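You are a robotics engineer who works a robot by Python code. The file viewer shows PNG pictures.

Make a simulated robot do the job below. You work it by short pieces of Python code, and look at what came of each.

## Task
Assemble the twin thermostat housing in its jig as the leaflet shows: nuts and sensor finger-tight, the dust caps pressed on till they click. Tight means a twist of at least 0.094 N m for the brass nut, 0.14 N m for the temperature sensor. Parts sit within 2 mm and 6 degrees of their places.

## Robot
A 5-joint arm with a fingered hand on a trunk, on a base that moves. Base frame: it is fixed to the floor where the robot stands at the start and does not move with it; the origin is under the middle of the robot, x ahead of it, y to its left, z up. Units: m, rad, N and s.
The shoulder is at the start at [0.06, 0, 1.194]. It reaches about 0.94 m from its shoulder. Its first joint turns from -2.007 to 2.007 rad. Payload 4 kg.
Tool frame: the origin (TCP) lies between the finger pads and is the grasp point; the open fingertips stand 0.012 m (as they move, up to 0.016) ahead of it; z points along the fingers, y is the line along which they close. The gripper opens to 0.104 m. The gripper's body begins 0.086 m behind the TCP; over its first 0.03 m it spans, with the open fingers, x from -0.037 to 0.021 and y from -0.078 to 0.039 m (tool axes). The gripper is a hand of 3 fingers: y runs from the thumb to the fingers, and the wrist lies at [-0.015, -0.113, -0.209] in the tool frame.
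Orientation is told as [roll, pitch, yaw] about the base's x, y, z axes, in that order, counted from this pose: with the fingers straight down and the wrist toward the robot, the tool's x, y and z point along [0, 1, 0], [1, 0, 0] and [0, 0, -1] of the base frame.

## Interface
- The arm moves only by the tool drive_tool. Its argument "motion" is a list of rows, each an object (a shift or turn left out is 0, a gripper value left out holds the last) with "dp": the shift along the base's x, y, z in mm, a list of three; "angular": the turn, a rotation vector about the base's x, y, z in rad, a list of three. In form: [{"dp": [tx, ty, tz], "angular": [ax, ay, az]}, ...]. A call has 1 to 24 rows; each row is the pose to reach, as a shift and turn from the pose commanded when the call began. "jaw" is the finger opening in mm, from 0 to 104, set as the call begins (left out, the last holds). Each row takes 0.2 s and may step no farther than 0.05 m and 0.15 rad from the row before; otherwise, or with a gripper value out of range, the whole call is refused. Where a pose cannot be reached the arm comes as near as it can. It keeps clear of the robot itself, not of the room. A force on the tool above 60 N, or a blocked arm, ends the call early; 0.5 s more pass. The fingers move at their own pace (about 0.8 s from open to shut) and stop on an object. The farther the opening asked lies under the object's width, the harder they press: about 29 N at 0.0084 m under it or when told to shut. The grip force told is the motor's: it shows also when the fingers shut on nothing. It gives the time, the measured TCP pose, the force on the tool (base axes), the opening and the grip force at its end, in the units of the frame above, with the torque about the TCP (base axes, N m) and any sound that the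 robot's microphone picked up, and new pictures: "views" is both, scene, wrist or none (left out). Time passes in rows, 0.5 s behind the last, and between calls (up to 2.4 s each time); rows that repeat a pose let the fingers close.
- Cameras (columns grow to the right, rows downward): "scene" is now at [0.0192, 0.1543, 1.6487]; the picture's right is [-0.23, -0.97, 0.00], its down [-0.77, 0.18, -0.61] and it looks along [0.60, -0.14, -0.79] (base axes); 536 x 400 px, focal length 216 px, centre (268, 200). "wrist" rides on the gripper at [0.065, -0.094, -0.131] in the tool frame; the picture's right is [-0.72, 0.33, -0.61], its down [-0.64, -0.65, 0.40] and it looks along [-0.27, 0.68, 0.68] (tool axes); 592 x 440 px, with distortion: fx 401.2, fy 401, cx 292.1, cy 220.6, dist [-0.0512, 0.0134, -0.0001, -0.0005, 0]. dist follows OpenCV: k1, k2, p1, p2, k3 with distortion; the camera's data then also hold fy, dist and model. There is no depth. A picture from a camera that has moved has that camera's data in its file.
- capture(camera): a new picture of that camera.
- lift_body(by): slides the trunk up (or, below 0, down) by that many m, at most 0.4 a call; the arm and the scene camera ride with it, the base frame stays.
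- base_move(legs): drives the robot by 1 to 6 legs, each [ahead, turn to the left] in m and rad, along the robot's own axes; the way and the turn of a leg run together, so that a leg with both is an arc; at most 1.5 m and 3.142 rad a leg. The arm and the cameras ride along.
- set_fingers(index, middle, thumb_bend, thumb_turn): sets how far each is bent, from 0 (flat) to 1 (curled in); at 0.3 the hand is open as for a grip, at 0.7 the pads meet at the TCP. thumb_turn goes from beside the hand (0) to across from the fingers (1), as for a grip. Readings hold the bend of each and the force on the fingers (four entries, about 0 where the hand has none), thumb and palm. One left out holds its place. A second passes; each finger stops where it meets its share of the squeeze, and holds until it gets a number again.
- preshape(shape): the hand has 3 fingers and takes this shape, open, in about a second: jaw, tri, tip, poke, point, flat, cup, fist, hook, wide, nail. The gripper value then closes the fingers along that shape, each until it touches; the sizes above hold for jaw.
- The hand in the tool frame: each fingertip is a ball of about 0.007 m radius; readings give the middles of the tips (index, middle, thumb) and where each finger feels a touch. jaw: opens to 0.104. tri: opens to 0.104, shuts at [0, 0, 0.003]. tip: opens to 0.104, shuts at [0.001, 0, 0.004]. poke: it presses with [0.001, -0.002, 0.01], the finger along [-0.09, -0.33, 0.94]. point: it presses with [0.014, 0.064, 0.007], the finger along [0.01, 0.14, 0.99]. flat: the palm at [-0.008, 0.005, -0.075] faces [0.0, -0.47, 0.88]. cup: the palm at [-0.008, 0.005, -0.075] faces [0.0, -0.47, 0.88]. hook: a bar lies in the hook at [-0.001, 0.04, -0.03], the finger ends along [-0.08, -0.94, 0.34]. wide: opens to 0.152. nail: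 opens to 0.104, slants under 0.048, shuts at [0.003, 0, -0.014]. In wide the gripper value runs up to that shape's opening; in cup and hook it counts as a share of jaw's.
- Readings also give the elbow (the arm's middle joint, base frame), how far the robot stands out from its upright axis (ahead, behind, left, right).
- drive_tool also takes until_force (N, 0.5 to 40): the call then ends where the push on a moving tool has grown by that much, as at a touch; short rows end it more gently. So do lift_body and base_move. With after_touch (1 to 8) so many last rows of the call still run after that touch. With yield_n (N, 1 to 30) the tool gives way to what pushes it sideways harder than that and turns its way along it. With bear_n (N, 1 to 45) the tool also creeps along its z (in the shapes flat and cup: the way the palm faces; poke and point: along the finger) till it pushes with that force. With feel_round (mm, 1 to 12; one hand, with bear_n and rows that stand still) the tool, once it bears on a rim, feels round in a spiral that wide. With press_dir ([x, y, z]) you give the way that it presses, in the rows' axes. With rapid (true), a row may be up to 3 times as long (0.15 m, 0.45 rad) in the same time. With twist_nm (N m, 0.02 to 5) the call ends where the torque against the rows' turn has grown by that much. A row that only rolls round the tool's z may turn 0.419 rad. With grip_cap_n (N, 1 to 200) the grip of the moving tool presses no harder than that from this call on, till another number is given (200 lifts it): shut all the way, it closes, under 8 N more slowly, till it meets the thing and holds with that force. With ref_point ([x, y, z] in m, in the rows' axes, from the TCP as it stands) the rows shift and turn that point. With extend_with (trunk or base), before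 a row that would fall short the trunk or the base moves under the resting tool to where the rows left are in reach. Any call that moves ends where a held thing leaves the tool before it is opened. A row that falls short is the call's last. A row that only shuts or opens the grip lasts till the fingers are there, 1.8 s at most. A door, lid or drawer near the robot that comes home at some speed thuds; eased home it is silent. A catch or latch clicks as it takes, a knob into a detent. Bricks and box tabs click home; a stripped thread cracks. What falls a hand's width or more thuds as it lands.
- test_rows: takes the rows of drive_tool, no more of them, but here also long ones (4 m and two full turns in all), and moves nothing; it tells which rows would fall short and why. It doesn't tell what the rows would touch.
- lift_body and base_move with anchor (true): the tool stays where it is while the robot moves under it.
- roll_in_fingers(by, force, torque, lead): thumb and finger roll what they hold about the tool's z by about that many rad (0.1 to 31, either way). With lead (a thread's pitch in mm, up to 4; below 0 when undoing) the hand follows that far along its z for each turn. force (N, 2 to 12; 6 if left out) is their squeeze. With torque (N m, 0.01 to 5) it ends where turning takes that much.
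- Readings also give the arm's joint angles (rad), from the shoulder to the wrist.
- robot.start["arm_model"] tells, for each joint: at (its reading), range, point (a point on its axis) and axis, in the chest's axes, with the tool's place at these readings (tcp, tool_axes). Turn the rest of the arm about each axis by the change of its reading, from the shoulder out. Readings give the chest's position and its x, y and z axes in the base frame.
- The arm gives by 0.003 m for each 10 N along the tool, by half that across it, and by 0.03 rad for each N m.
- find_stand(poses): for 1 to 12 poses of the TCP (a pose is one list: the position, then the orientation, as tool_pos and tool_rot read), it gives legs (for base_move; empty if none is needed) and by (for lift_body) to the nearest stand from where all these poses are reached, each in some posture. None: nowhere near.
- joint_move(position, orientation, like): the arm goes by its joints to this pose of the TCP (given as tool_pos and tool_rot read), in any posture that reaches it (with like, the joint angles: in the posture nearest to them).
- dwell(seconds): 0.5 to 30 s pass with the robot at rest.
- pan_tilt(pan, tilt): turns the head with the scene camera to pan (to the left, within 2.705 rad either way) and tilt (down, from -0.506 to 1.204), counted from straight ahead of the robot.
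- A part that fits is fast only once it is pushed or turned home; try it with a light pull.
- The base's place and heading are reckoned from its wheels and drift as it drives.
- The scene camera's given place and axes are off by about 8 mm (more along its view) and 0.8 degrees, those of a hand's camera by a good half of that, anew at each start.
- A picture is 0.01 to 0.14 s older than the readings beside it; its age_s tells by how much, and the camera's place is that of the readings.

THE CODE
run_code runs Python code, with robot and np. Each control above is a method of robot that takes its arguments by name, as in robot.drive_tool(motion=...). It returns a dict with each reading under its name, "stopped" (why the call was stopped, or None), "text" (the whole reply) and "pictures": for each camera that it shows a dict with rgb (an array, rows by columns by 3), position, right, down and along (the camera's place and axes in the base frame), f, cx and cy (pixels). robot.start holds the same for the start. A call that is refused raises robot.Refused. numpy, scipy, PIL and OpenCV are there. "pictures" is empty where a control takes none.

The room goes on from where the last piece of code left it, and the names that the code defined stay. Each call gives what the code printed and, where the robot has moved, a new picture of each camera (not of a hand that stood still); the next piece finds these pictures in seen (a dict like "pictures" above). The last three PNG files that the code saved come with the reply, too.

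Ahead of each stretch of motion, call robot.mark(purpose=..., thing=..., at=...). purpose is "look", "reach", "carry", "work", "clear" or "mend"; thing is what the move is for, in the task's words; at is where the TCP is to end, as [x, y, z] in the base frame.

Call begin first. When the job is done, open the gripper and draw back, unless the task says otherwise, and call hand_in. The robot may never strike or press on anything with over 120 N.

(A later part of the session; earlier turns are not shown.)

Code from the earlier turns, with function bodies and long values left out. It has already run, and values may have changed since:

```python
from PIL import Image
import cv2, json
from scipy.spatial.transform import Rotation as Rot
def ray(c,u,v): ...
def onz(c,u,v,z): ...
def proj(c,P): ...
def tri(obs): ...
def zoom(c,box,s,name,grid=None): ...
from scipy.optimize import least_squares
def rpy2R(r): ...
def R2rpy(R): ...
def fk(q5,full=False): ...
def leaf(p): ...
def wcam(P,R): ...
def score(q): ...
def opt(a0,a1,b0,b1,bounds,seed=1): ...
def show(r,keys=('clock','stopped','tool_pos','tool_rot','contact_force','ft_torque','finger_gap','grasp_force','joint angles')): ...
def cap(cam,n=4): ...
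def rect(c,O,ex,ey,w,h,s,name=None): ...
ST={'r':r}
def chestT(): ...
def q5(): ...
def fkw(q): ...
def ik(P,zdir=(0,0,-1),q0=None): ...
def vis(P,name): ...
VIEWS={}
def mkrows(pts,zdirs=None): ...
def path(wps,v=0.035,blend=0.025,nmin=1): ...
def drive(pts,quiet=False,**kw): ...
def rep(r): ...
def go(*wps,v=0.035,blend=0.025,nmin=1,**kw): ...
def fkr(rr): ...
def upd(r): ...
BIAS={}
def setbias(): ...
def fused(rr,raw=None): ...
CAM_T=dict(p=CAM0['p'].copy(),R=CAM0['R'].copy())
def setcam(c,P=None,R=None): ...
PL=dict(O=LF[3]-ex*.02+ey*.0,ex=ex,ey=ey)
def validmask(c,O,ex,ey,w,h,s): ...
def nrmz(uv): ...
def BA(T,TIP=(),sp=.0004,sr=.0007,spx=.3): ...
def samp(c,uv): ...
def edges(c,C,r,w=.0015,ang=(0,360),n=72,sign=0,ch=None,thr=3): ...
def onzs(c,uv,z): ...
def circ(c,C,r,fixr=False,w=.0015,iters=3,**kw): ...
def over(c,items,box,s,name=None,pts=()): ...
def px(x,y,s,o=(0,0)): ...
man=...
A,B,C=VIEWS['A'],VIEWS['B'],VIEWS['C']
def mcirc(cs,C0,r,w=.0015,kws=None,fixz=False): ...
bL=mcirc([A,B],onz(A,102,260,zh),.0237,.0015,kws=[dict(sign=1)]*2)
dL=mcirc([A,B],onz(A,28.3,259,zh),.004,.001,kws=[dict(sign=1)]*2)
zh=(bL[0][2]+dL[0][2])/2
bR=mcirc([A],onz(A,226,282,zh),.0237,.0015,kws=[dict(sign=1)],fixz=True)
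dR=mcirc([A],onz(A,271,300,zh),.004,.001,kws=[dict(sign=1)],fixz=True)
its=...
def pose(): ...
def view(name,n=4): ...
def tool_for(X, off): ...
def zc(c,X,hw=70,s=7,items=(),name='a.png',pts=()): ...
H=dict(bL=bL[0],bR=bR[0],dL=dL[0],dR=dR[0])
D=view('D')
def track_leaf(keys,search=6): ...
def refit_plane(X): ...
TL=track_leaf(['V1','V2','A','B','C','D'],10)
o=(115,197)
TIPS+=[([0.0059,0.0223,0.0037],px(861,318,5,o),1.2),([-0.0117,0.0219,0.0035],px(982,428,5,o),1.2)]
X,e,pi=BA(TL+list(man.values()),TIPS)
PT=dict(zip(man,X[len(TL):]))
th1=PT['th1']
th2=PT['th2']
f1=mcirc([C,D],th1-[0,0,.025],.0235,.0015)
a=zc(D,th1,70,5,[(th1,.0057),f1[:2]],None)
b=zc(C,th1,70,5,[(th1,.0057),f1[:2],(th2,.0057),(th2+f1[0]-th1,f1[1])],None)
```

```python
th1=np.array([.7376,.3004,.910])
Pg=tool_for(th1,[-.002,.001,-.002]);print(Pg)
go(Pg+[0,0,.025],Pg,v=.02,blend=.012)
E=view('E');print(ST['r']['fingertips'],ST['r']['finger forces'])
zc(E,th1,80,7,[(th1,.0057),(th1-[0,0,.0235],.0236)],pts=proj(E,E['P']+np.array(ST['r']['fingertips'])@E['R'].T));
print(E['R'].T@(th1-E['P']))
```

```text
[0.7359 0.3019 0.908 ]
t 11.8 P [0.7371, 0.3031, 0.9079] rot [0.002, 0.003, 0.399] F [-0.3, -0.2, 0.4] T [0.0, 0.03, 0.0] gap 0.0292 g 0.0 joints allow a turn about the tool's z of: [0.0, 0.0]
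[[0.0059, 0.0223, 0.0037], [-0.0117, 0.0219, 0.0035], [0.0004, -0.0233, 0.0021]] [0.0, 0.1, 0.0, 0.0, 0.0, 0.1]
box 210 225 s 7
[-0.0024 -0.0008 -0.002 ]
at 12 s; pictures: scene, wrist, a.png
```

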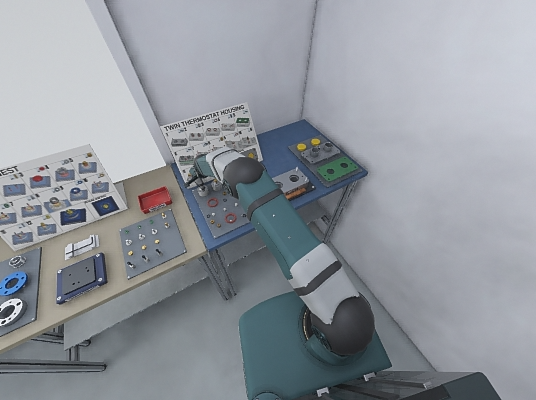

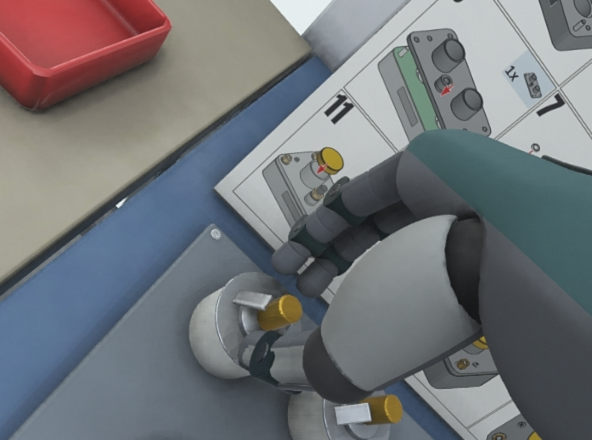

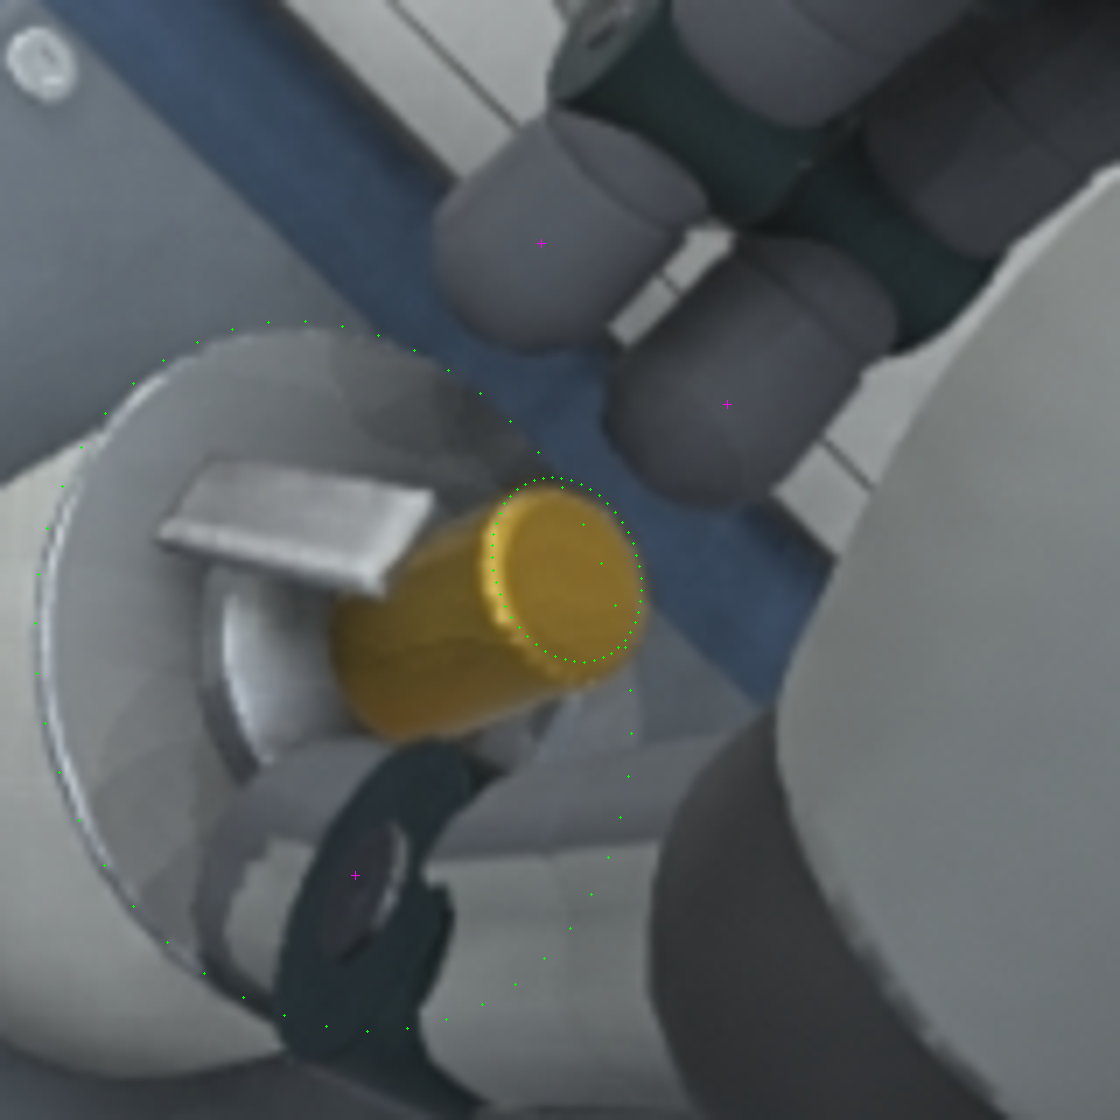

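```python
cmd=np.array([.625,-.11,1.03]);print('A',(VIEWS['A']['P']-cmd)*1000)
for k,prev,tgt in(('B',np.array([0.6249,-0.1097,1.0296]),[.57,-.01,1.02]),('C',np.array([0.5698,-0.0113,1.0202]),[.53,.13,1.02]),('D',fused(VIEWS['C']['r'])[0],[.7317,.2949,.964]),('E',fused(VIEWS['D']['r'])[0],Pg)):
    cmd=cmd+np.array(tgt)-prev;c=VIEWS[k];print(k,cmd,'BA-cmd',(c['P']-cmd)*1000,'fused-cmd',(c['P0']-cmd)*1000,'fk-cmd',(fkr(c['r'])[0]+c['R']@BIAS['p']-cmd)*1000, c['r']['joint angles'],(ik(cmd)[0]).round(4))
```

```text
A [-0.4277 -0.2073 -0.0992]
B [ 0.5701 -0.0103  1.0204] BA-cmd [-0.342  -0.9503 -0.0311] fused-cmd [-0.4173 -1.4087  0.4089] fk-cmd [-0.3241 -1.449   0.5323] [0.051, 0.375, 0.0, 2.147, 0.0, -0.031, -0.002] [ 0.0494  0.3757  2.1404 -0.0205  0.0002]
C [0.5303 0.131  1.0202] BA-cmd [-0.4313 -1.2808  0.9288] fused-cmd [-0.8505 -0.6187  0.3007] fk-cmd [-0.5821 -0.7663  0.2206] [-0.241, 0.33, 0.0, 2.222, 0.0, -0.058, -0.002] [-0.2407  0.3304  2.2161 -0.0508  0.0001]
D [0.7326 0.2956 0.9635] BA-cmd [-1.6244 -1.0568 -0.0831] fused-cmd [-1.4592 -1.4945 -0.1416] fk-cmd [-1.5967 -1.2966  0.0859] [-0.393, 1.007, 0.0, 1.169, 0.0, 0.323, 0.003] [-0.3933  1.0122  1.1564  0.3271  0.    ]
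E [0.7372 0.3033 0.9083] BA-cmd [ 0.2469 -0.3286 -0.2999] fused-cmd [ 0.2469 -0.3286 -0.2999] fk-cmd [ 0.1978 -0.7087 -0.8406] [-0.4, 1.14, 0.0, 1.082, 0.0, 0.276, 0.003] [-0.4005  1.1381  1.0804  0.2772  0.    ]
at 12 s; pictures: none, as the robot has not moved
```

```python
ST['cmd']=cmd.copy()
def mkrows(pts):
    P0=ST['cmd'];z=ST.get('z',(0,0,-1));q,Rb,e=ik(P0,z);rows=[]
    for i,p in enumerate(pts):
        q,R,e=ik(p,z,q)
        assert e<5e-4,('reach',p,e)
        rows.append({'dp':((np.array(p)-P0)*1000).round(2).tolist(),'angular':Rot.from_matrix(R@Rb.T).as_rotvec().round(5).tolist()})
    return rows
def path(wps,v=0.035,blend=0.025,nmin=1):
    W=np.array([ST['cmd']]+[np.array(w,float) for w in wps]);D=[W[0]]
    for i in range(1,len(W)-1):
        a,b=W[i-1]-W[i],W[i+1]-W[i];la,lb=np.linalg.norm(a),np.linalg.norm(b)
        if min(la,lb)<1e-5: continue
        s=W[i]+a/la*min(blend,la*.5);e=W[i]+b/lb*min(blend,lb*.5)
        D+=[(1-t)**2*s+2*t*(1-t)*W[i]+t*t*e for t in np.linspace(0,1,9)]
    D=np.array(D+[W[-1]]);s=np.r_[0,np.cumsum(np.linalg.norm(np.diff(D,axis=0),axis=1))]
    L=s[-1];n=int(min(24,max(nmin,np.ceil(L/v+ (2 if L>.02 else 0)))))
    w=np.ones(n)
    if n>=3: w[0]=.5;w[-1]=.25
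    if n>=5: w[-2]=.6
    t=np.cumsum(w)/w.sum()*L
    return np.stack([np.interp(t,s,D[:,k]) for k in range(3)],1)
def drive(pts,quiet=False,**kw):
    r=upd(robot.drive_tool(motion=mkrows(pts),**kw))
    if r['stopped'] or any(k in kw for k in('bear_n','yield_n')): ST['cmd']=pose()[0]
    else: ST['cmd']=np.array(pts[-1],float)
    if not quiet: rep(r);print('   fused',pose()[0],'err',((pose()[0]-ST['cmd'])*1000).round(1))
    return r
def rel(d,**kw): return go(ST['cmd']+np.array(d),**kw)
def hold(n=1,**kw): return drive([ST['cmd']]*n,**kw)
def fing(): r=ST['r'];print('tips',r['fingertips'],'ff',r['finger forces'],{k:v for k,v in r.items() if 'touch' in k})
rel(E['R']@[0,-.0023,0])
hold(1,jaw=0,grip_cap_n=14);fing()
F=view('F')
robot.mark(purpose='carry',thing='the first thermostat',at=[.67,-.048,.915])
rel([0,0,.045],v=.015);fing()
G=view('G')
a=zc(F,F['P']+[0,0,-.01],80,4.5,[(th1,.006),(th1-[0,0,.0235],.0236)],None);b=zc(G,G['P']+[0,0,-.01],80,4.5,[],None)
Image.fromarray(np.hstack([a,b])).save('a.png')
```

```text
t 12.3 P [0.7351, 0.3017, 0.9102] rot [0.002, 0.001, 0.399] F [0.2, 0.3, -0.2] T [0.0, -0.04, 0.02] gap 0.0292 g 0.0 joints allow a turn about the tool's z of: [0.0, 0.0]
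   fused [0.7351 0.3016 0.9091] err [ 0.  -0.8  0.8]
t 14.0 P [0.7362, 0.3025, 0.9102] rot [0.002, -0.003, 0.398] F [-0.3, 0.1, 3.1] T [0.03, -0.05, -0.03] gap 0.0043 g 13.6 mean force: [-0.08, -0.02, 0.67] touch: [[0.0037, 0.0048, 0.0089], [-0.0077, 0.0051, 0.0055], [-0.0017, -0.0038, 0.0029]] joints allow a turn about the tool's z of: [0.0, 0.0]
   fused [0.7356 0.302  0.9098] err [ 0.5 -0.4  1.5]
tips [[0.0066, 0.0049, 0.0026], [-0.0109, 0.0089, 0.0048], [0.0007, -0.0089, 0.0017]] ff [13.0, 5.9, 0.0, 0.0, 11.3, 0.0] {'touch': [[0.0037, 0.0048, 0.0089], [-0.0077, 0.0051, 0.0055], [-0.0017, -0.0038, 0.0029]]}
t 15.6 P [0.7357, 0.3021, 0.9544] rot [0.0, 0.002, 0.399] F [0.5, -0.7, -0.1] T [0.01, -0.04, 0.01] gap 0.0043 g 13.7 touch: [[0.005, 0.0044, 0.0094], [-0.0075, 0.006, 0.0039], [-0.0008, -0.0037, 0.0031]] joints allow a turn about the tool's z of: [0.0, 0.0]
   fused [0.7354 0.3022 0.9543] err [ 0.3 -0.1  1. ]
tips [[0.0066, 0.0049, 0.0026], [-0.0109, 0.0089, 0.0048], [0.0009, -0.0069, 0.0024]] ff [5.2, 7.2, 0.1, 0.0, 11.1, 0.0] {'touch': [[0.005, 0.0044, 0.0094], [-0.0075, 0.006, 0.0039], [-0.0008, -0.0037, 0.0031]]}
box 191 228 s 4.5
box 191 228 s 4.5
at 16 s; pictures: scene, wrist, a.png
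```

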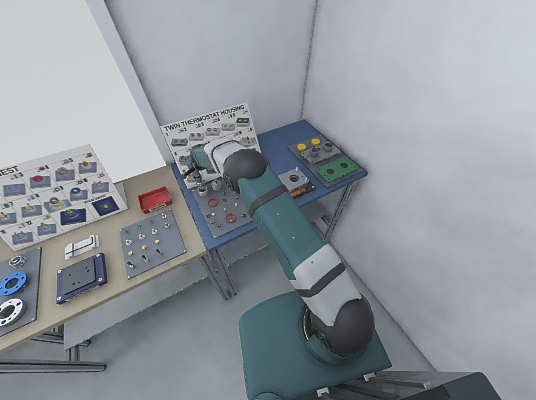

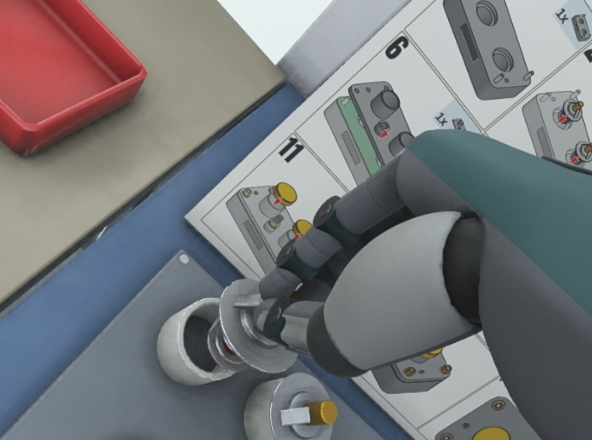

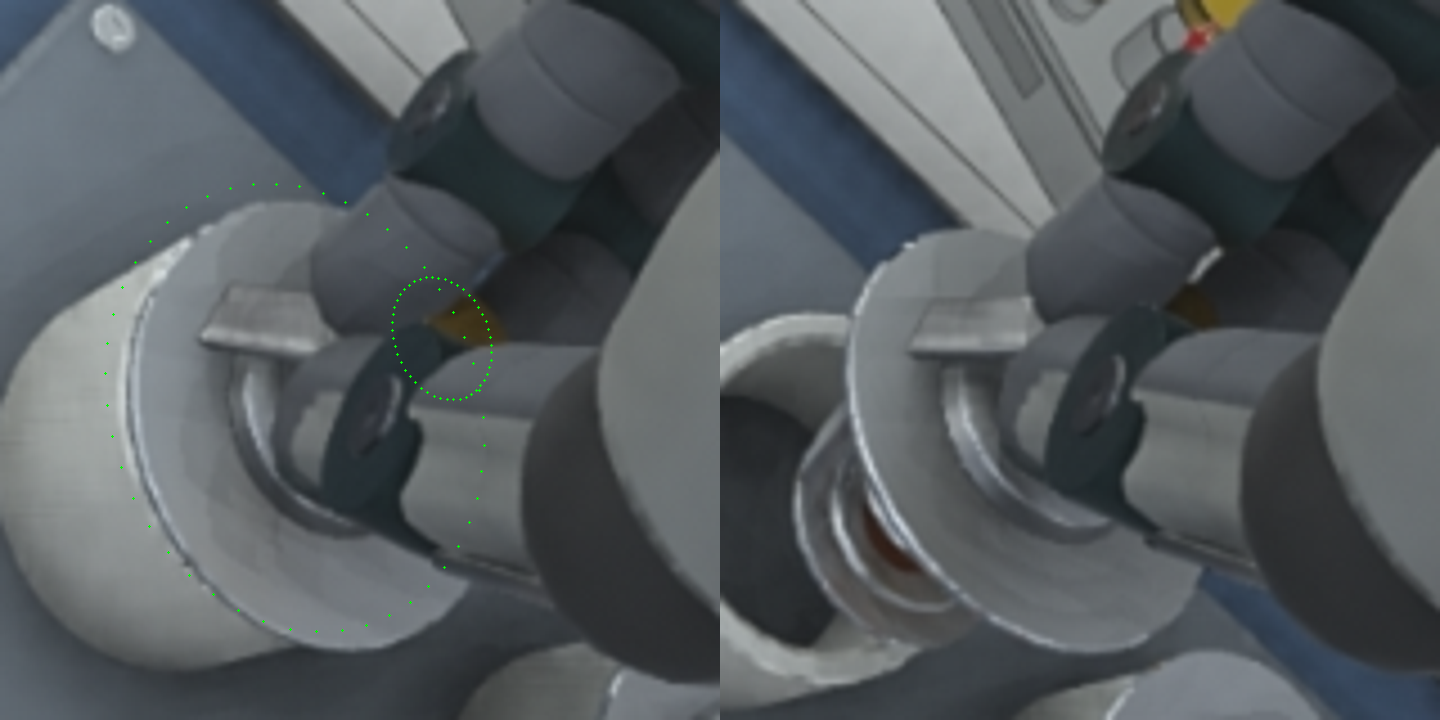

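```python
def toolcam(c):
    t=wcam(np.zeros(3),np.eye(3));t['rgb']=c['rgb'];return t
def ring3(p,r,th):
    Rr=Rot.from_rotvec([p[3],p[4],0]).as_matrix();return np.array(p[:3])+r*np.stack([np.cos(th),np.sin(th),0*th],1)@Rr.T
def fit_ring_px(t,uv,r,p0,prior=None):
    N=nrmz(uv)@np.array([t['right'],t['down'],t['along']])
    def f(p):
        n=Rot.from_rotvec([p[3],p[4],0]).apply([0,0,1]);s=((p[:3]-t['position'])@n)/(N@n);Q=t['position']+N*s[:,None]
        e=(np.linalg.norm(Q-p[:3],axis=1)-r)*1000
        return e if prior is None else np.r_[e,(p-np.array(p0))/np.array(prior)*.1]
    s=least_squares(f,p0,x_scale=[.001]*3+[.02]*2,loss='soft_l1',f_scale=.2);return s.x,np.abs(s.fun).mean()
o=(191,228)
uv=[px(x-720,y,4.5,o) for x,y in[(1020,243),(985,231),(950,230),(912,244),(878,273),(856,315),(846,365),(851,425),(872,490),(905,545),(950,595),(1000,628),(1060,649),(1110,648),(1160,625),(1198,575)]]
t=toolcam(G);p,e=fit_ring_px(t,uv,.0238,[-.002,.001,.023,0,0]);print(p,e,np.degrees(p[3:]))
n=Rot.from_rotvec([p[3],p[4],0]).apply([0,0,1]);print(n,'pin at grip',p[:3]-n*.02)
over(t,[],(191,228,351,388),6,'a.png',pts=proj(t,ring3(p,.0238,np.linspace(0,6.28,40))));
```

```text
[-0.0058  0.0005  0.0258  0.2229 -0.0419] 0.10532570839389788 [12.7707 -2.4027]
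[-0.0416 -0.221   0.9744] pin at grip [-0.0049  0.0049  0.0063]
at 16 s; pictures: a.png
```

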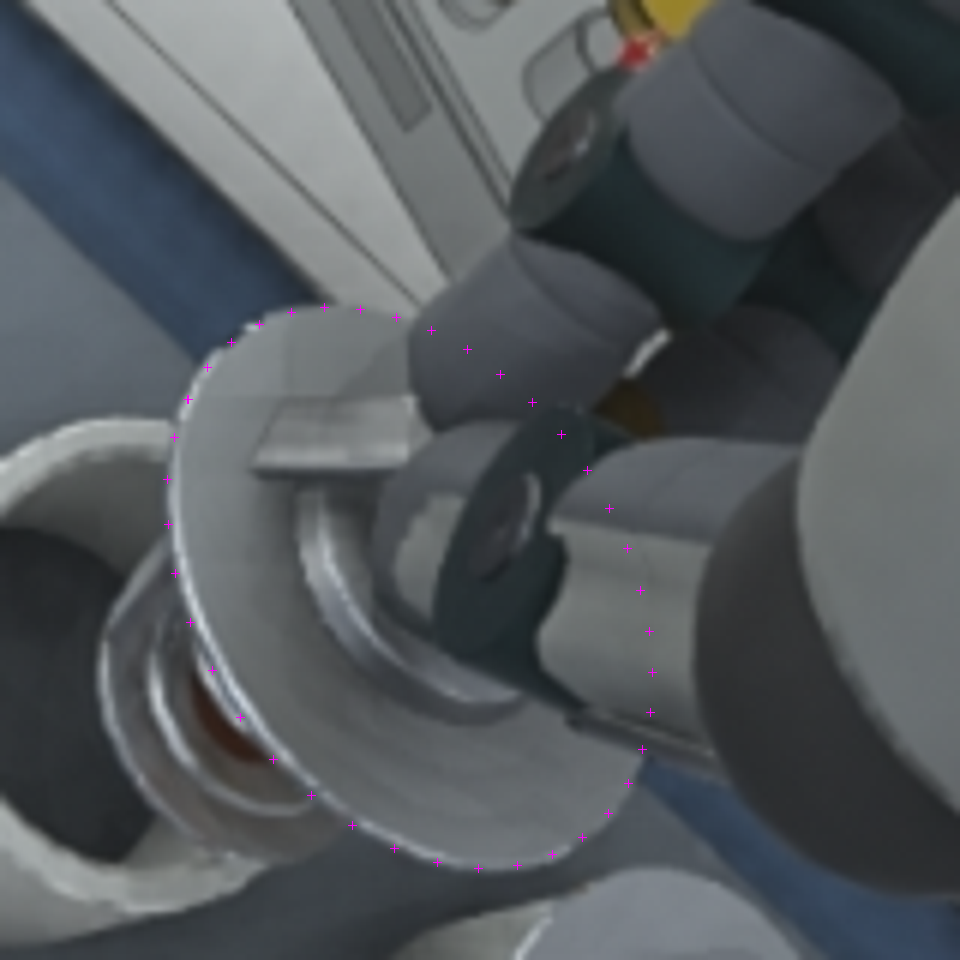

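```python
ST['n']=np.array([0,0,1.])
def ik(P,n=None,q0=None):
    n=ST['n'] if n is None else np.array(n,float);n=n/np.linalg.norm(n)
    if q0 is None:
        c,Rc=chestT();l=Rc.T@(np.array(P)-c);q0=[-np.arctan2(l[1],l[0]-.06),.6,1.6,.3,0]
    def f(q):
        p,R=fkw(q);return np.r_[p+R@BIAS['p']-P,0.3*(R@n-[0,0,-1])]
    s=least_squares(f,q0,bounds=([-1.95,-.314,.035,-2,-3],[1.95,2.7,2.565,2,3]),xtol=1e-10)
    return s.x,fkw(s.x)[1],np.abs(s.fun).max()
def mkrows(pts,n=None,nfrac=(0,1)):
    P0=ST['cmd'];n0=ST['n'];n1=n0 if n is None else np.array(n,float);q,Rb,e=ik(P0,n0);rows=[];ns=[]
    for i,p in enumerate(pts):
        a=np.clip(((i+1)/len(pts)-nfrac[0])/(nfrac[1]-nfrac[0]),0,1);nn=n0*(1-a)+n1*a;ns.append(nn)
        q,R,e=ik(p,nn,q)
        assert e<5e-4,('reach',p,e)
        rows.append({'dp':((np.array(p)-P0)*1000).round(2).tolist(),'angular':Rot.from_matrix(R@Rb.T).as_rotvec().round(5).tolist()})
    return rows
def drive(pts,quiet=False,n=None,nfrac=(0,1),**kw):
    r=upd(robot.drive_tool(motion=mkrows(pts,n,nfrac),**kw))
    if n is not None: ST['n']=np.array(n,float)/np.linalg.norm(n)
    if r['stopped'] or any(k in kw for k in('bear_n','yield_n')): ST['cmd']=pose()[0]
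    else: ST['cmd']=np.array(pts[-1],float)
    if not quiet: rep(r);print('   fused',pose()[0],'err',((pose()[0]-ST['cmd'])*1000).round(1))
    return r
def tool_for(X,off,n=None):
    P=np.array(X,float)
    for i in range(3): q,R,e=ik(P,n);P=np.array(X)-R@np.array(off)
    return P
def refit_housing():
    A,B=VIEWS['A'],VIEWS['B']
    b=mcirc([A,B],H['bL'],.0243,.002,kws=[dict(sign=1)]*2);d=mcirc([A,B],tri([(A,28.3,259),(B,217.8,261.2)])[0],.004,.001,kws=[dict(sign=1)]*2);z=(b[0][2]+d[0][2])/2
    H['bL']=b[0];H['dL']=d[0];H['bR']=mcirc([A],onz(A,226,282,z),.0243,.0015,kws=[dict(sign=1)],fixz=True)[0];H['dR']=mcirc([A],onz(A,271,300,z),.004,.001,kws=[dict(sign=1)],fixz=True)[0];print(H,b[1])
refit_housing()
fl=CAM_T['p']+.985*(p[:3]-CAM_T['p']);nth=n.copy();print(fl)
Pt=tool_for(H['bL']+[0,0,.04],fl,nth);print(Pt)
go([ST['cmd'][0]-.005,ST['cmd'][1]-.01,.985],[Pt[0],Pt[1]+.02,.985],Pt,n=nth,nfrac=(.1,.8));fing()
I=view('I')
zc(I,H['bL'],110,5,[(H['bL'],.0243),(H['dL'],.004)],pts=proj(I,I['P']+ring3(p,.0238,np.linspace(0,6.28,40))@I['R'].T));
```

```text
{'bL': array([ 0.6687, -0.0486,  0.8972]), 'bR': array([ 0.6945, -0.1377,  0.8971]), 'dL': array([ 0.6482, -0.0105,  0.897 ]), 'dR': array([ 0.6974, -0.1808,  0.8971])} 0.02427
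[-0.0047 -0.0009  0.0234]
[ 0.665  -0.0443  0.9604]
t 18.6 P [0.6642, -0.0441, 0.9605] rot [0.04, -0.221, -0.14] F [0.0, -0.6, -0.8] T [0.02, 0.02, 0.02] gap 0.003 g 14.0 touch: [[0.0049, 0.0052, 0.0092], [-0.0085, 0.0061, 0.0048], [-0.0013, -0.0032, 0.0032]] joints allow a turn about the tool's z of: [0.0, 0.0]
   fused [ 0.6639 -0.0448  0.9605] err [-1.1 -0.5  0.1]
tips [[0.0066, 0.0049, 0.0026], [-0.0109, 0.0089, 0.0048], [0.0009, -0.0069, 0.0024]] ff [4.1, 10.5, 0.0, 0.1, 12.5, 0.0] {'touch': [[0.0049, 0.0052, 0.0092], [-0.0085, 0.0061, 0.0048], [-0.0013, -0.0032, 0.0032]]}
box 104 220 s 5
at 19 s; pictures: scene, wrist, a.png
```

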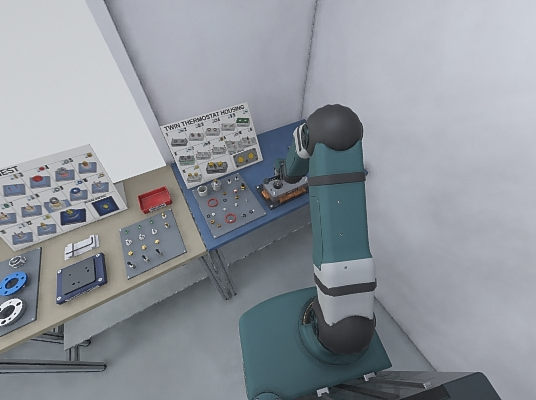

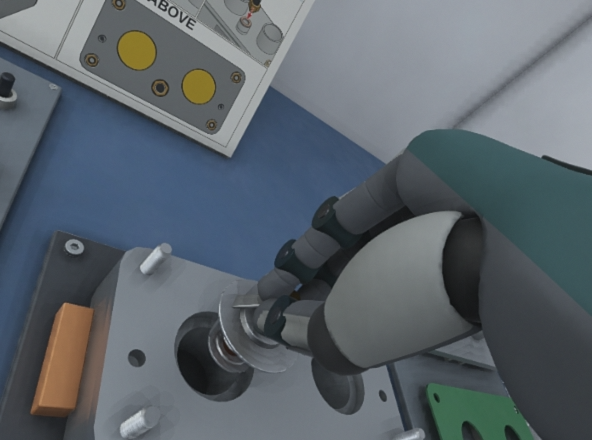

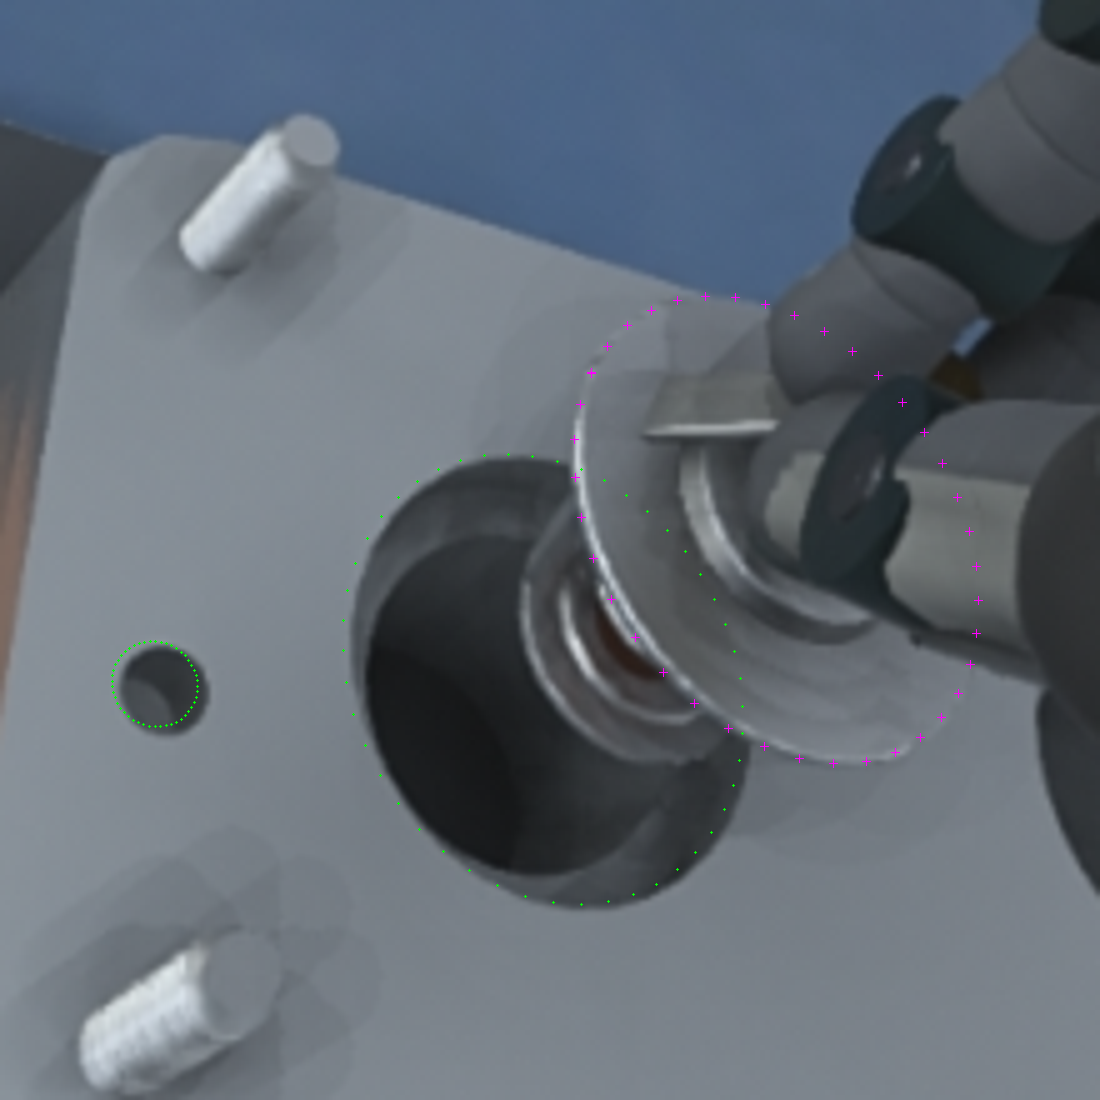

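```python
b=circ(I,H['bL'],.0243,fixr=True,ang=(40,270),sign=1);print(b[:3])
cur=I['P']+I['R']@fl;d=b[0]-cur;print(d)
tg=ST['cmd']+[d[0],d[1],0]
go(tg+[0,0,-.012],tg+[0,0,-.035],v=.012,until_force=3)
J=view('J');fing()
b2=circ(J,b[0],.0243,fixr=True,ang=(80,230),sign=1);print(b2[:3],J['P']+J['R']@fl)
zc(J,H['bL'],90,6,[(b[0],.0243),(H['dL'],.004)],pts=proj(J,J['P']+ring3(p,.0238,np.linspace(0,6.28,40))@J['R'].T));
```

```text
(array([ 0.6687, -0.0496,  0.8972]), 0.0243, 0.1095905326777731)
[ 0.0011 -0.0004 -0.0404]
t 20.4 P [0.6673, -0.0454, 0.9252] rot [0.04, -0.221, -0.14] F [0.8, -0.9, -0.9] T [0.0, -0.02, 0.03] gap 0.003 g 13.7 touch: [[0.0039, 0.005, 0.0076], [-0.0089, 0.006, 0.003], [-0.0006, -0.0026, 0.0028]] joints allow a turn about the tool's z of: [0.0, 0.0]
   fused [ 0.6671 -0.0455  0.9257] err [ 1.  -0.9  0.3]
tips [[0.0066, 0.0049, 0.0026], [-0.011, 0.009, 0.0022], [0.0002, -0.0078, 0.0025]] ff [3.8, 12.0, 0.0, 0.1, 12.8, 0.0] {'touch': [[0.0039, 0.005, 0.0076], [-0.0089, 0.006, 0.003], [-0.0006, -0.0026, 0.0028]]}
(array([ 0.6694, -0.0506,  0.8972]), 0.0243, 0.054468547913385026) [ 0.6705 -0.0501  0.9027]
box 161 239 s 6
at 20 s; pictures: scene, wrist, a.png
```

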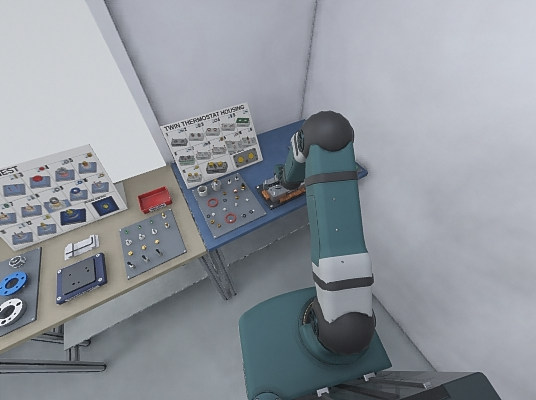

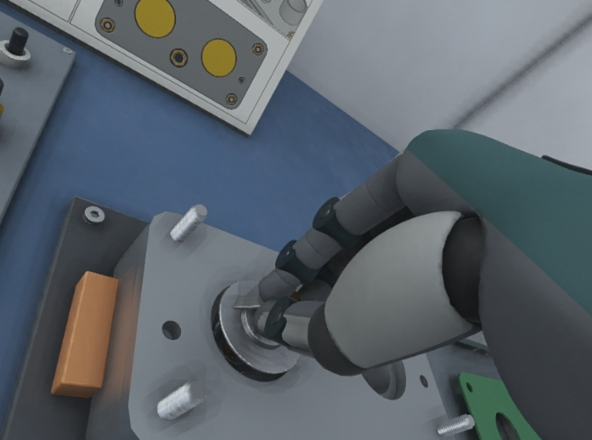

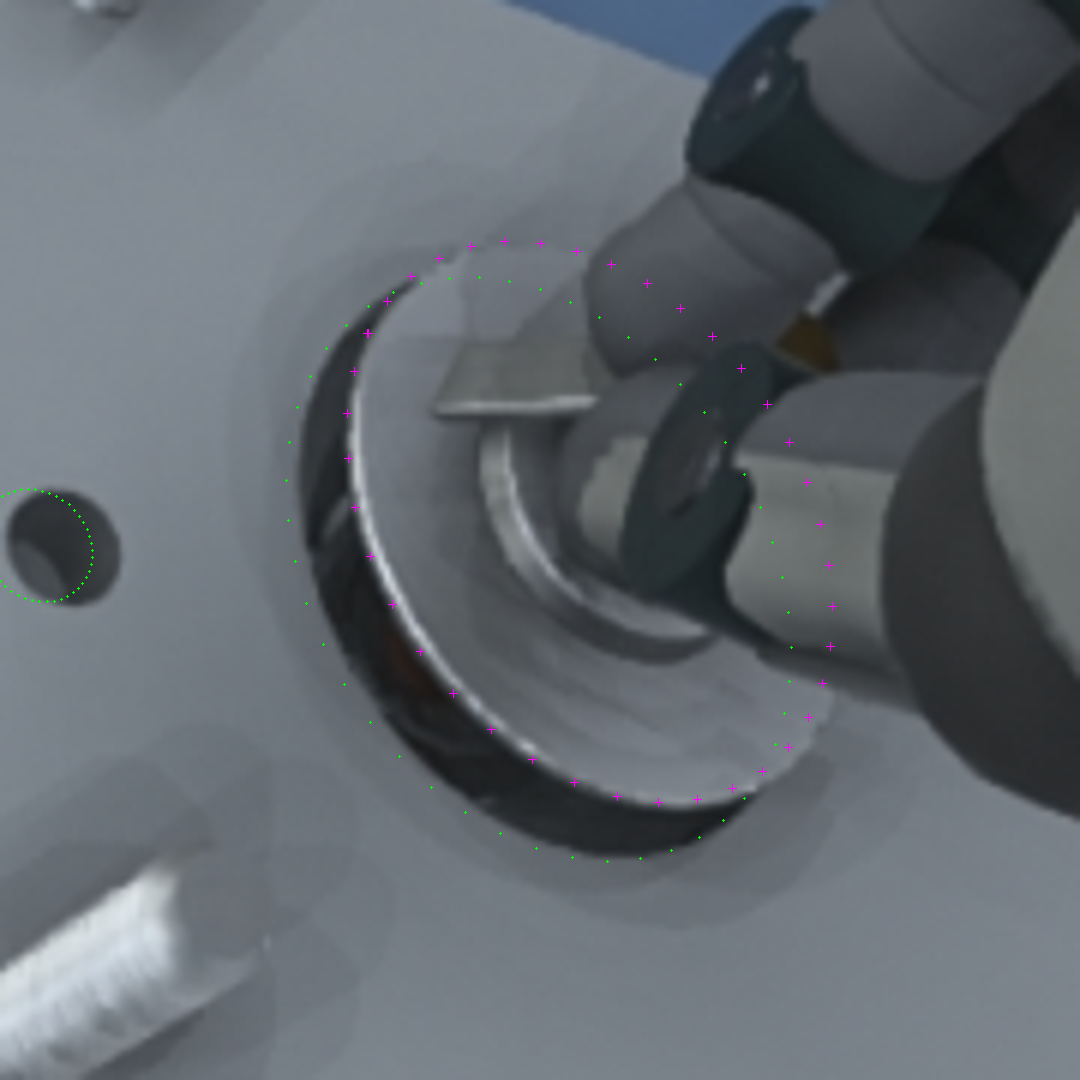

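```python
tg=ST['cmd']+[-.0011,-.0002,0]
go(tg+[0,0,-.002],tg+[0,0,-.014],v=.003,blend=.001,until_force=3)
K=view('K');fing();print(K['P']+K['R']@fl)
zc(K,H['bL'],90,6,[(b2[0],.0243),(H['dL'],.004)],pts=proj(K,K['P']+ring3(p,.0238,np.linspace(0,6.28,40))@K['R'].T));
```

```text
t 21.7 P [0.6665, -0.0463, 0.9203] rot [0.037, -0.224, -0.141] F [1.0, -1.0, -0.4] T [-0.04, -0.05, 0.0] gap 0.0027 g 14.0 touch: [[0.0041, 0.005, 0.0092], [-0.009, 0.0068, 0.0092], [-0.0015, -0.0023, 0.0044]] joints allow a turn about the tool's z of: [0.0, 0.0] stopped in row 4: the force on the tool changed by as much as was asked; the commanded pose now lies on the row's line, as far along as the tool got
   fused [ 0.6656 -0.0465  0.9204] err [0. 0. 0.]
tips [[0.0057, 0.004, 0.0027], [-0.011, 0.009, 0.0022], [-0.0009, -0.0075, 0.0018]] ff [3.8, 10.8, 0.0, 0.1, 11.5, 0.1] {'touch': [[0.0041, 0.005, 0.0092], [-0.009, 0.0068, 0.0092], [-0.0015, -0.0023, 0.0044]]}
[ 0.6688 -0.0506  0.8973]
box 167 231 s 6
at 22 s; pictures: scene, wrist, a.png
```

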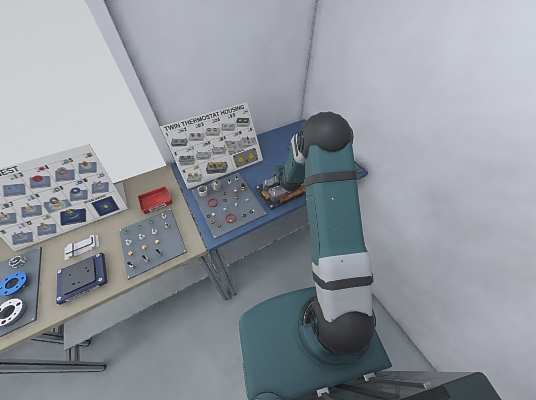

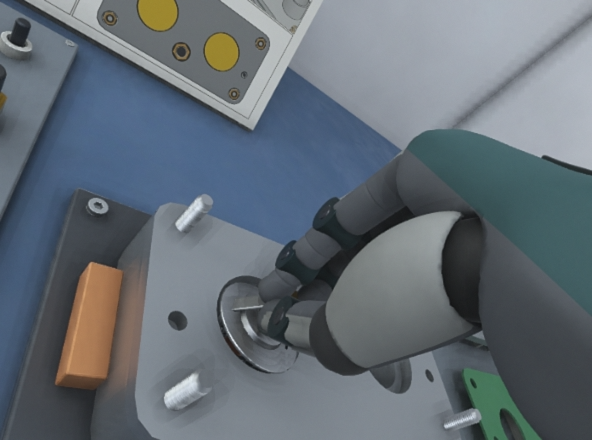

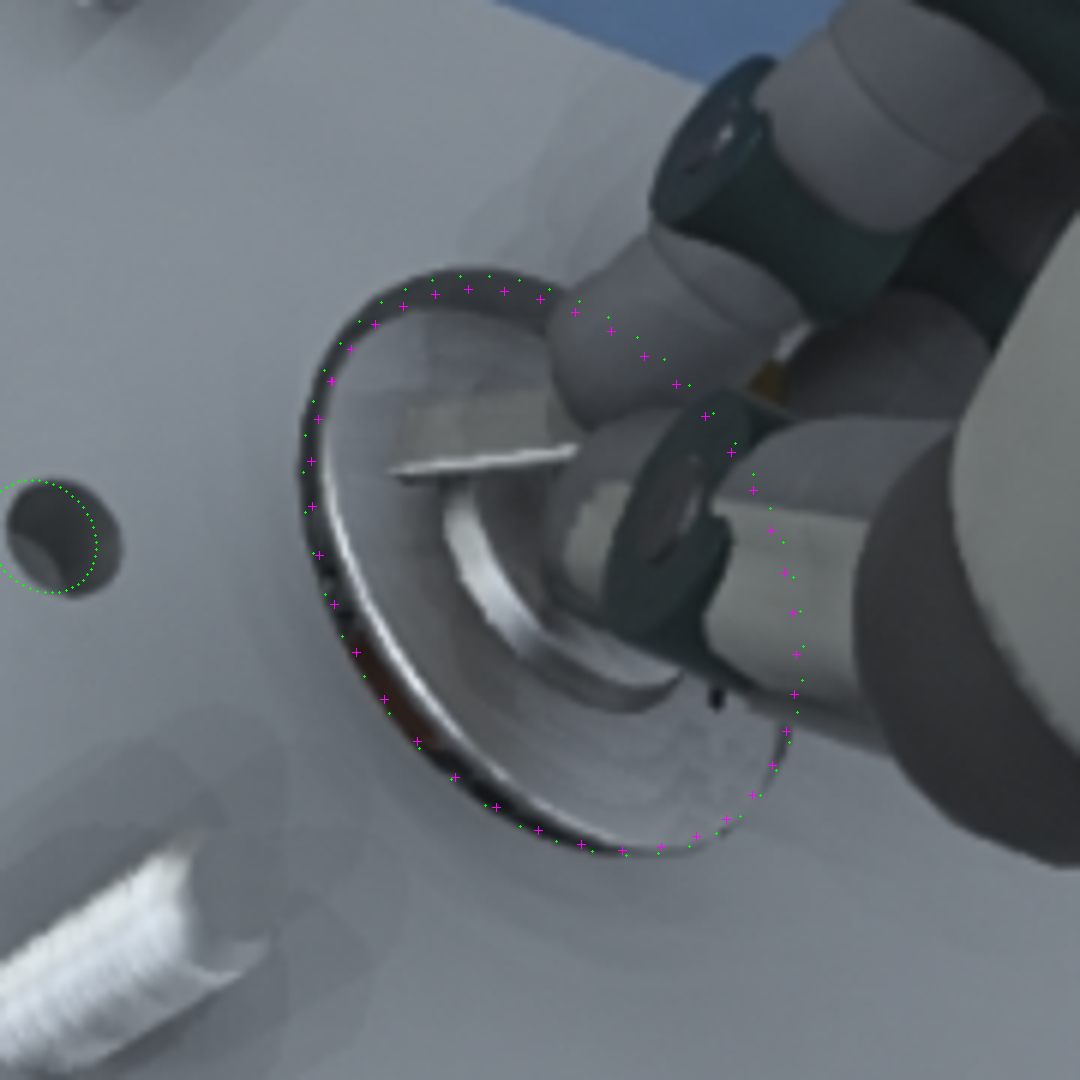

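```python
o=(167,231)
uv=[px(x,y,6,o) for x,y in[(540,332),(480,313),(420,309),(375,327),(342,370),(324,430),(324,500),(343,580),(380,660),(425,725),(490,787),(560,830),(630,851),(700,845),(750,808),(785,735)]]
t=toolcam(K)
for rr in(.0230,.0234,.0238):
    p2,e=fit_ring_px(t,uv,rr,p);n2=Rot.from_rotvec([p2[3],p2[4],0]).apply([0,0,1]);print(rr,p2,e,'world',K['P']+K['R']@p2[:3],K['R']@n2)
b3=circ(K,b2[0],.0243,fixr=True,ang=(0,230),sign=1,w=.001);print(b3[:3])
for nm,c in(('I',I),('J',J),('K',K)):
    print(nm,circ(c,H['dL']+[0,-.001,0],.0041,sign=1,w=.0015)[:3])
print(mcirc([A,B,I,J,K],H['dL'],.0041,.002,kws=[dict(sign=1)]*5))
```

```text
0.023 [-0.0034 -0.0038  0.0201  0.3453 -0.0101] 0.13824391455675183 world [ 0.6654 -0.0489  0.8999] [-0.1168  0.0421 -0.9923]
0.0234 [-0.0046 -0.0023  0.0228  0.3453 -0.0101] 0.14045401619021686 world [ 0.6674 -0.0503  0.8976] [-0.1167  0.0421 -0.9923]
0.0238 [-0.0058 -0.0007  0.0255  0.3452 -0.0101] 0.14266010269438162 world [ 0.6693 -0.0517  0.8953] [-0.1167  0.0421 -0.9923]
(array([ 0.6696, -0.0501,  0.8972]), 0.0243, 0.1267627399587929)
I (array([ 0.648 , -0.0115,  0.897 ]), np.float64(0.004165488354838417), 0.021918647281585647)
J (array([ 0.649 , -0.0122,  0.897 ]), np.float64(0.004180103559801766), 0.022184714869010955)
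K (array([ 0.6489, -0.012 ,  0.897 ]), np.float64(0.004204790727708148), 0.027027212287682005)
(array([ 0.6481, -0.0105,  0.8973]), np.float64(0.0041), 0.27)
at 22 s; pictures: none, as the robot has not moved
```

```python
fl=p2[:3].copy();cur=K['P']+K['R']@fl
nn=(n2*.8+nth*.2);nn/=np.linalg.norm(nn)
base=ST['cmd']+ik(ST['cmd'])[1]@fl
tgt=base+np.r_[(b3[0]-cur)[:2],0]
P1=tool_for(tgt+[0,0,.0005],fl,nn);print(P1-ST['cmd'])
drive([ST['cmd']*.5+P1*.5,P1,P1+[0,0,-.002],P1+[0,0,-.004],P1+[0,0,-.006],P1+[0,0,-.008]],n=nn,nfrac=(0,1/3),until_force=4)
K2=view('K2');fing();print(K2['P']+K2['R']@fl)
zc(K2,H['bL'],90,6,[(b3[0],.0243),(H['dL'],.004)],pts=proj(K2,K2['P']+ring3(p2,.0238,np.linspace(0,6.28,40))@K2['R'].T));
```

```text
[-0.0022  0.0024 -0.0002]
t 23.2 P [0.6627, -0.0426, 0.9183] rot [0.018, -0.323, -0.116] F [0.6, -2.3, 0.7] T [0.01, -0.02, -0.02] gap 0.003 g 14.1 touch: [[0.0036, 0.0058, 0.0105], [-0.0107, 0.0084, 0.0071], [-0.0019, -0.0009, 0.0044]] joints allow a turn about the tool's z of: [0.0, 0.0] stopped in row 5: the force on the tool changed by as much as was asked; the commanded pose now lies on the row's line, as far along as the tool got
   fused [ 0.663  -0.0431  0.9189] err [0. 0. 0.]
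tips [[0.0061, 0.006, 0.0031], [-0.0117, 0.0086, 0.0033], [-0.0015, -0.0052, 0.002]] ff [4.1, 10.7, 0.1, 0.0, 11.1, 0.0] {'touch': [[0.0036, 0.0058, 0.0105], [-0.0107, 0.0084, 0.0071], [-0.0019, -0.0009, 0.0044]]}
[ 0.6694 -0.0492  0.8945]
box 173 232 s 6
at 23 s; pictures: scene, wrist, a.png
```

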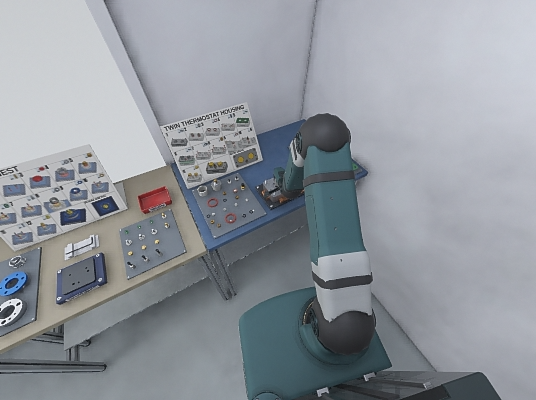

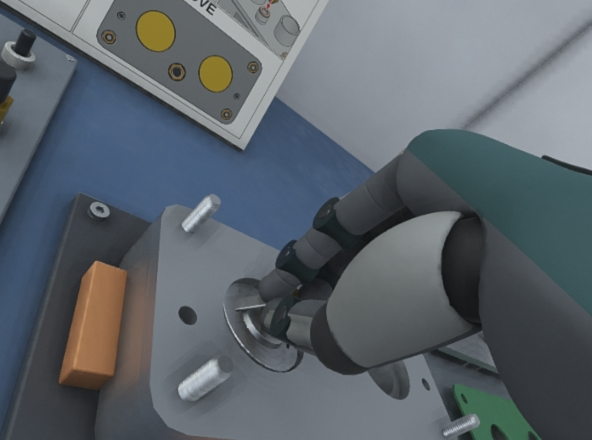

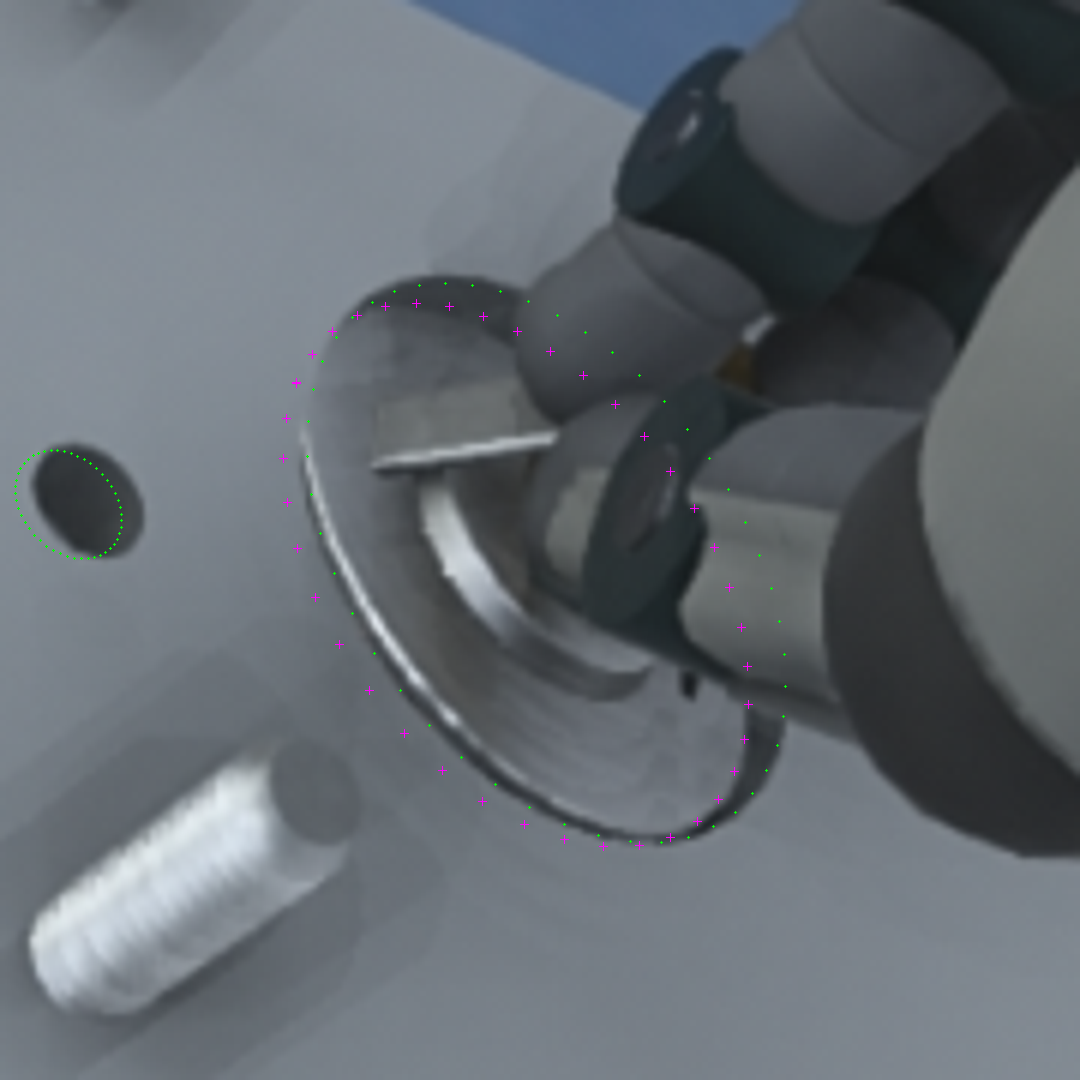

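```python
o=(173,232)
uv=[px(x,y,6,o) for x,y in[(512,345),(460,320),(410,308),(365,310),(325,350),(303,420),(308,490),(335,570),(385,655),(440,720),(510,783),(580,822),(640,837),(695,826),(735,785),(748,725)]]
t=toolcam(K2);p3,e=fit_ring_px(t,uv,.0238,p2);n3=Rot.from_rotvec([p3[3],p3[4],0]).apply([0,0,1]);print(p3,e,'world',K2['P']+K2['R']@p3[:3],K2['R']@n3)
b4=circ(K2,b3[0],.0243,fixr=True,ang=(150,280),sign=1,w=.001);print(b4[:3]);print(circ(K2,H['dL']+[0,-.001,0],.0041,sign=1,w=.0015)[:3])
P0=ST['cmd'].copy()
drive([P0+[0,-.0008,0],P0+[0,-.0012,-.001],P0+[0,-.0012,-.003],P0+[0,-.0012,-.005]],until_force=4)
K3=view('K3');fing();print(K3['P']+K3['R']@p3[:3])
zc(K3,H['bL'],90,6,[(b3[0],.0243),(H['dL'],.004)],pts=proj(K3,K3['P']+ring3(p3,.0238,np.linspace(0,6.28,40))@K3['R'].T));
```

```text
[-0.0058 -0.0008  0.0245  0.4432  0.0209] 0.09916138890669651 world [ 0.669  -0.0492  0.8954] [-0.1145  0.0509 -0.9921]
(array([ 0.6696, -0.0504,  0.8972]), 0.0243, 0.05034951534403989)
(array([ 0.6494, -0.0117,  0.897 ]), np.float64(0.004204189358671287), 0.0305223859930516)
t 24.7 P [0.663, -0.043, 0.9161] rot [0.018, -0.323, -0.116] F [-1.3, -1.8, 1.2] T [-0.06, 0.0, 0.01] gap 0.003 g 13.5 touch: [[0.004, 0.0065, 0.0099], [-0.011, 0.0065, 0.0082], [-0.0014, -0.001, 0.0041]] joints allow a turn about the tool's z of: [0.0, 0.0] stopped in row 4: the force on the tool changed by as much as was asked; the commanded pose now lies on the row's line, as far along as the tool got
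   fused [ 0.6635 -0.0438  0.9175] err [0. 0. 0.]
tips [[0.0061, 0.006, 0.0031], [-0.0117, 0.0086, 0.0033], [-0.0008, -0.005, -0.0003]] ff [4.0, 10.4, 0.0, 0.0, 11.5, 0.1] {'touch': [[0.004, 0.0065, 0.0099], [-0.011, 0.0065, 0.0082], [-0.0014, -0.001, 0.0041]]}
[ 0.6697 -0.0498  0.8938]
box 174 231 s 6
at 25 s; pictures: scene, wrist, a.png
```

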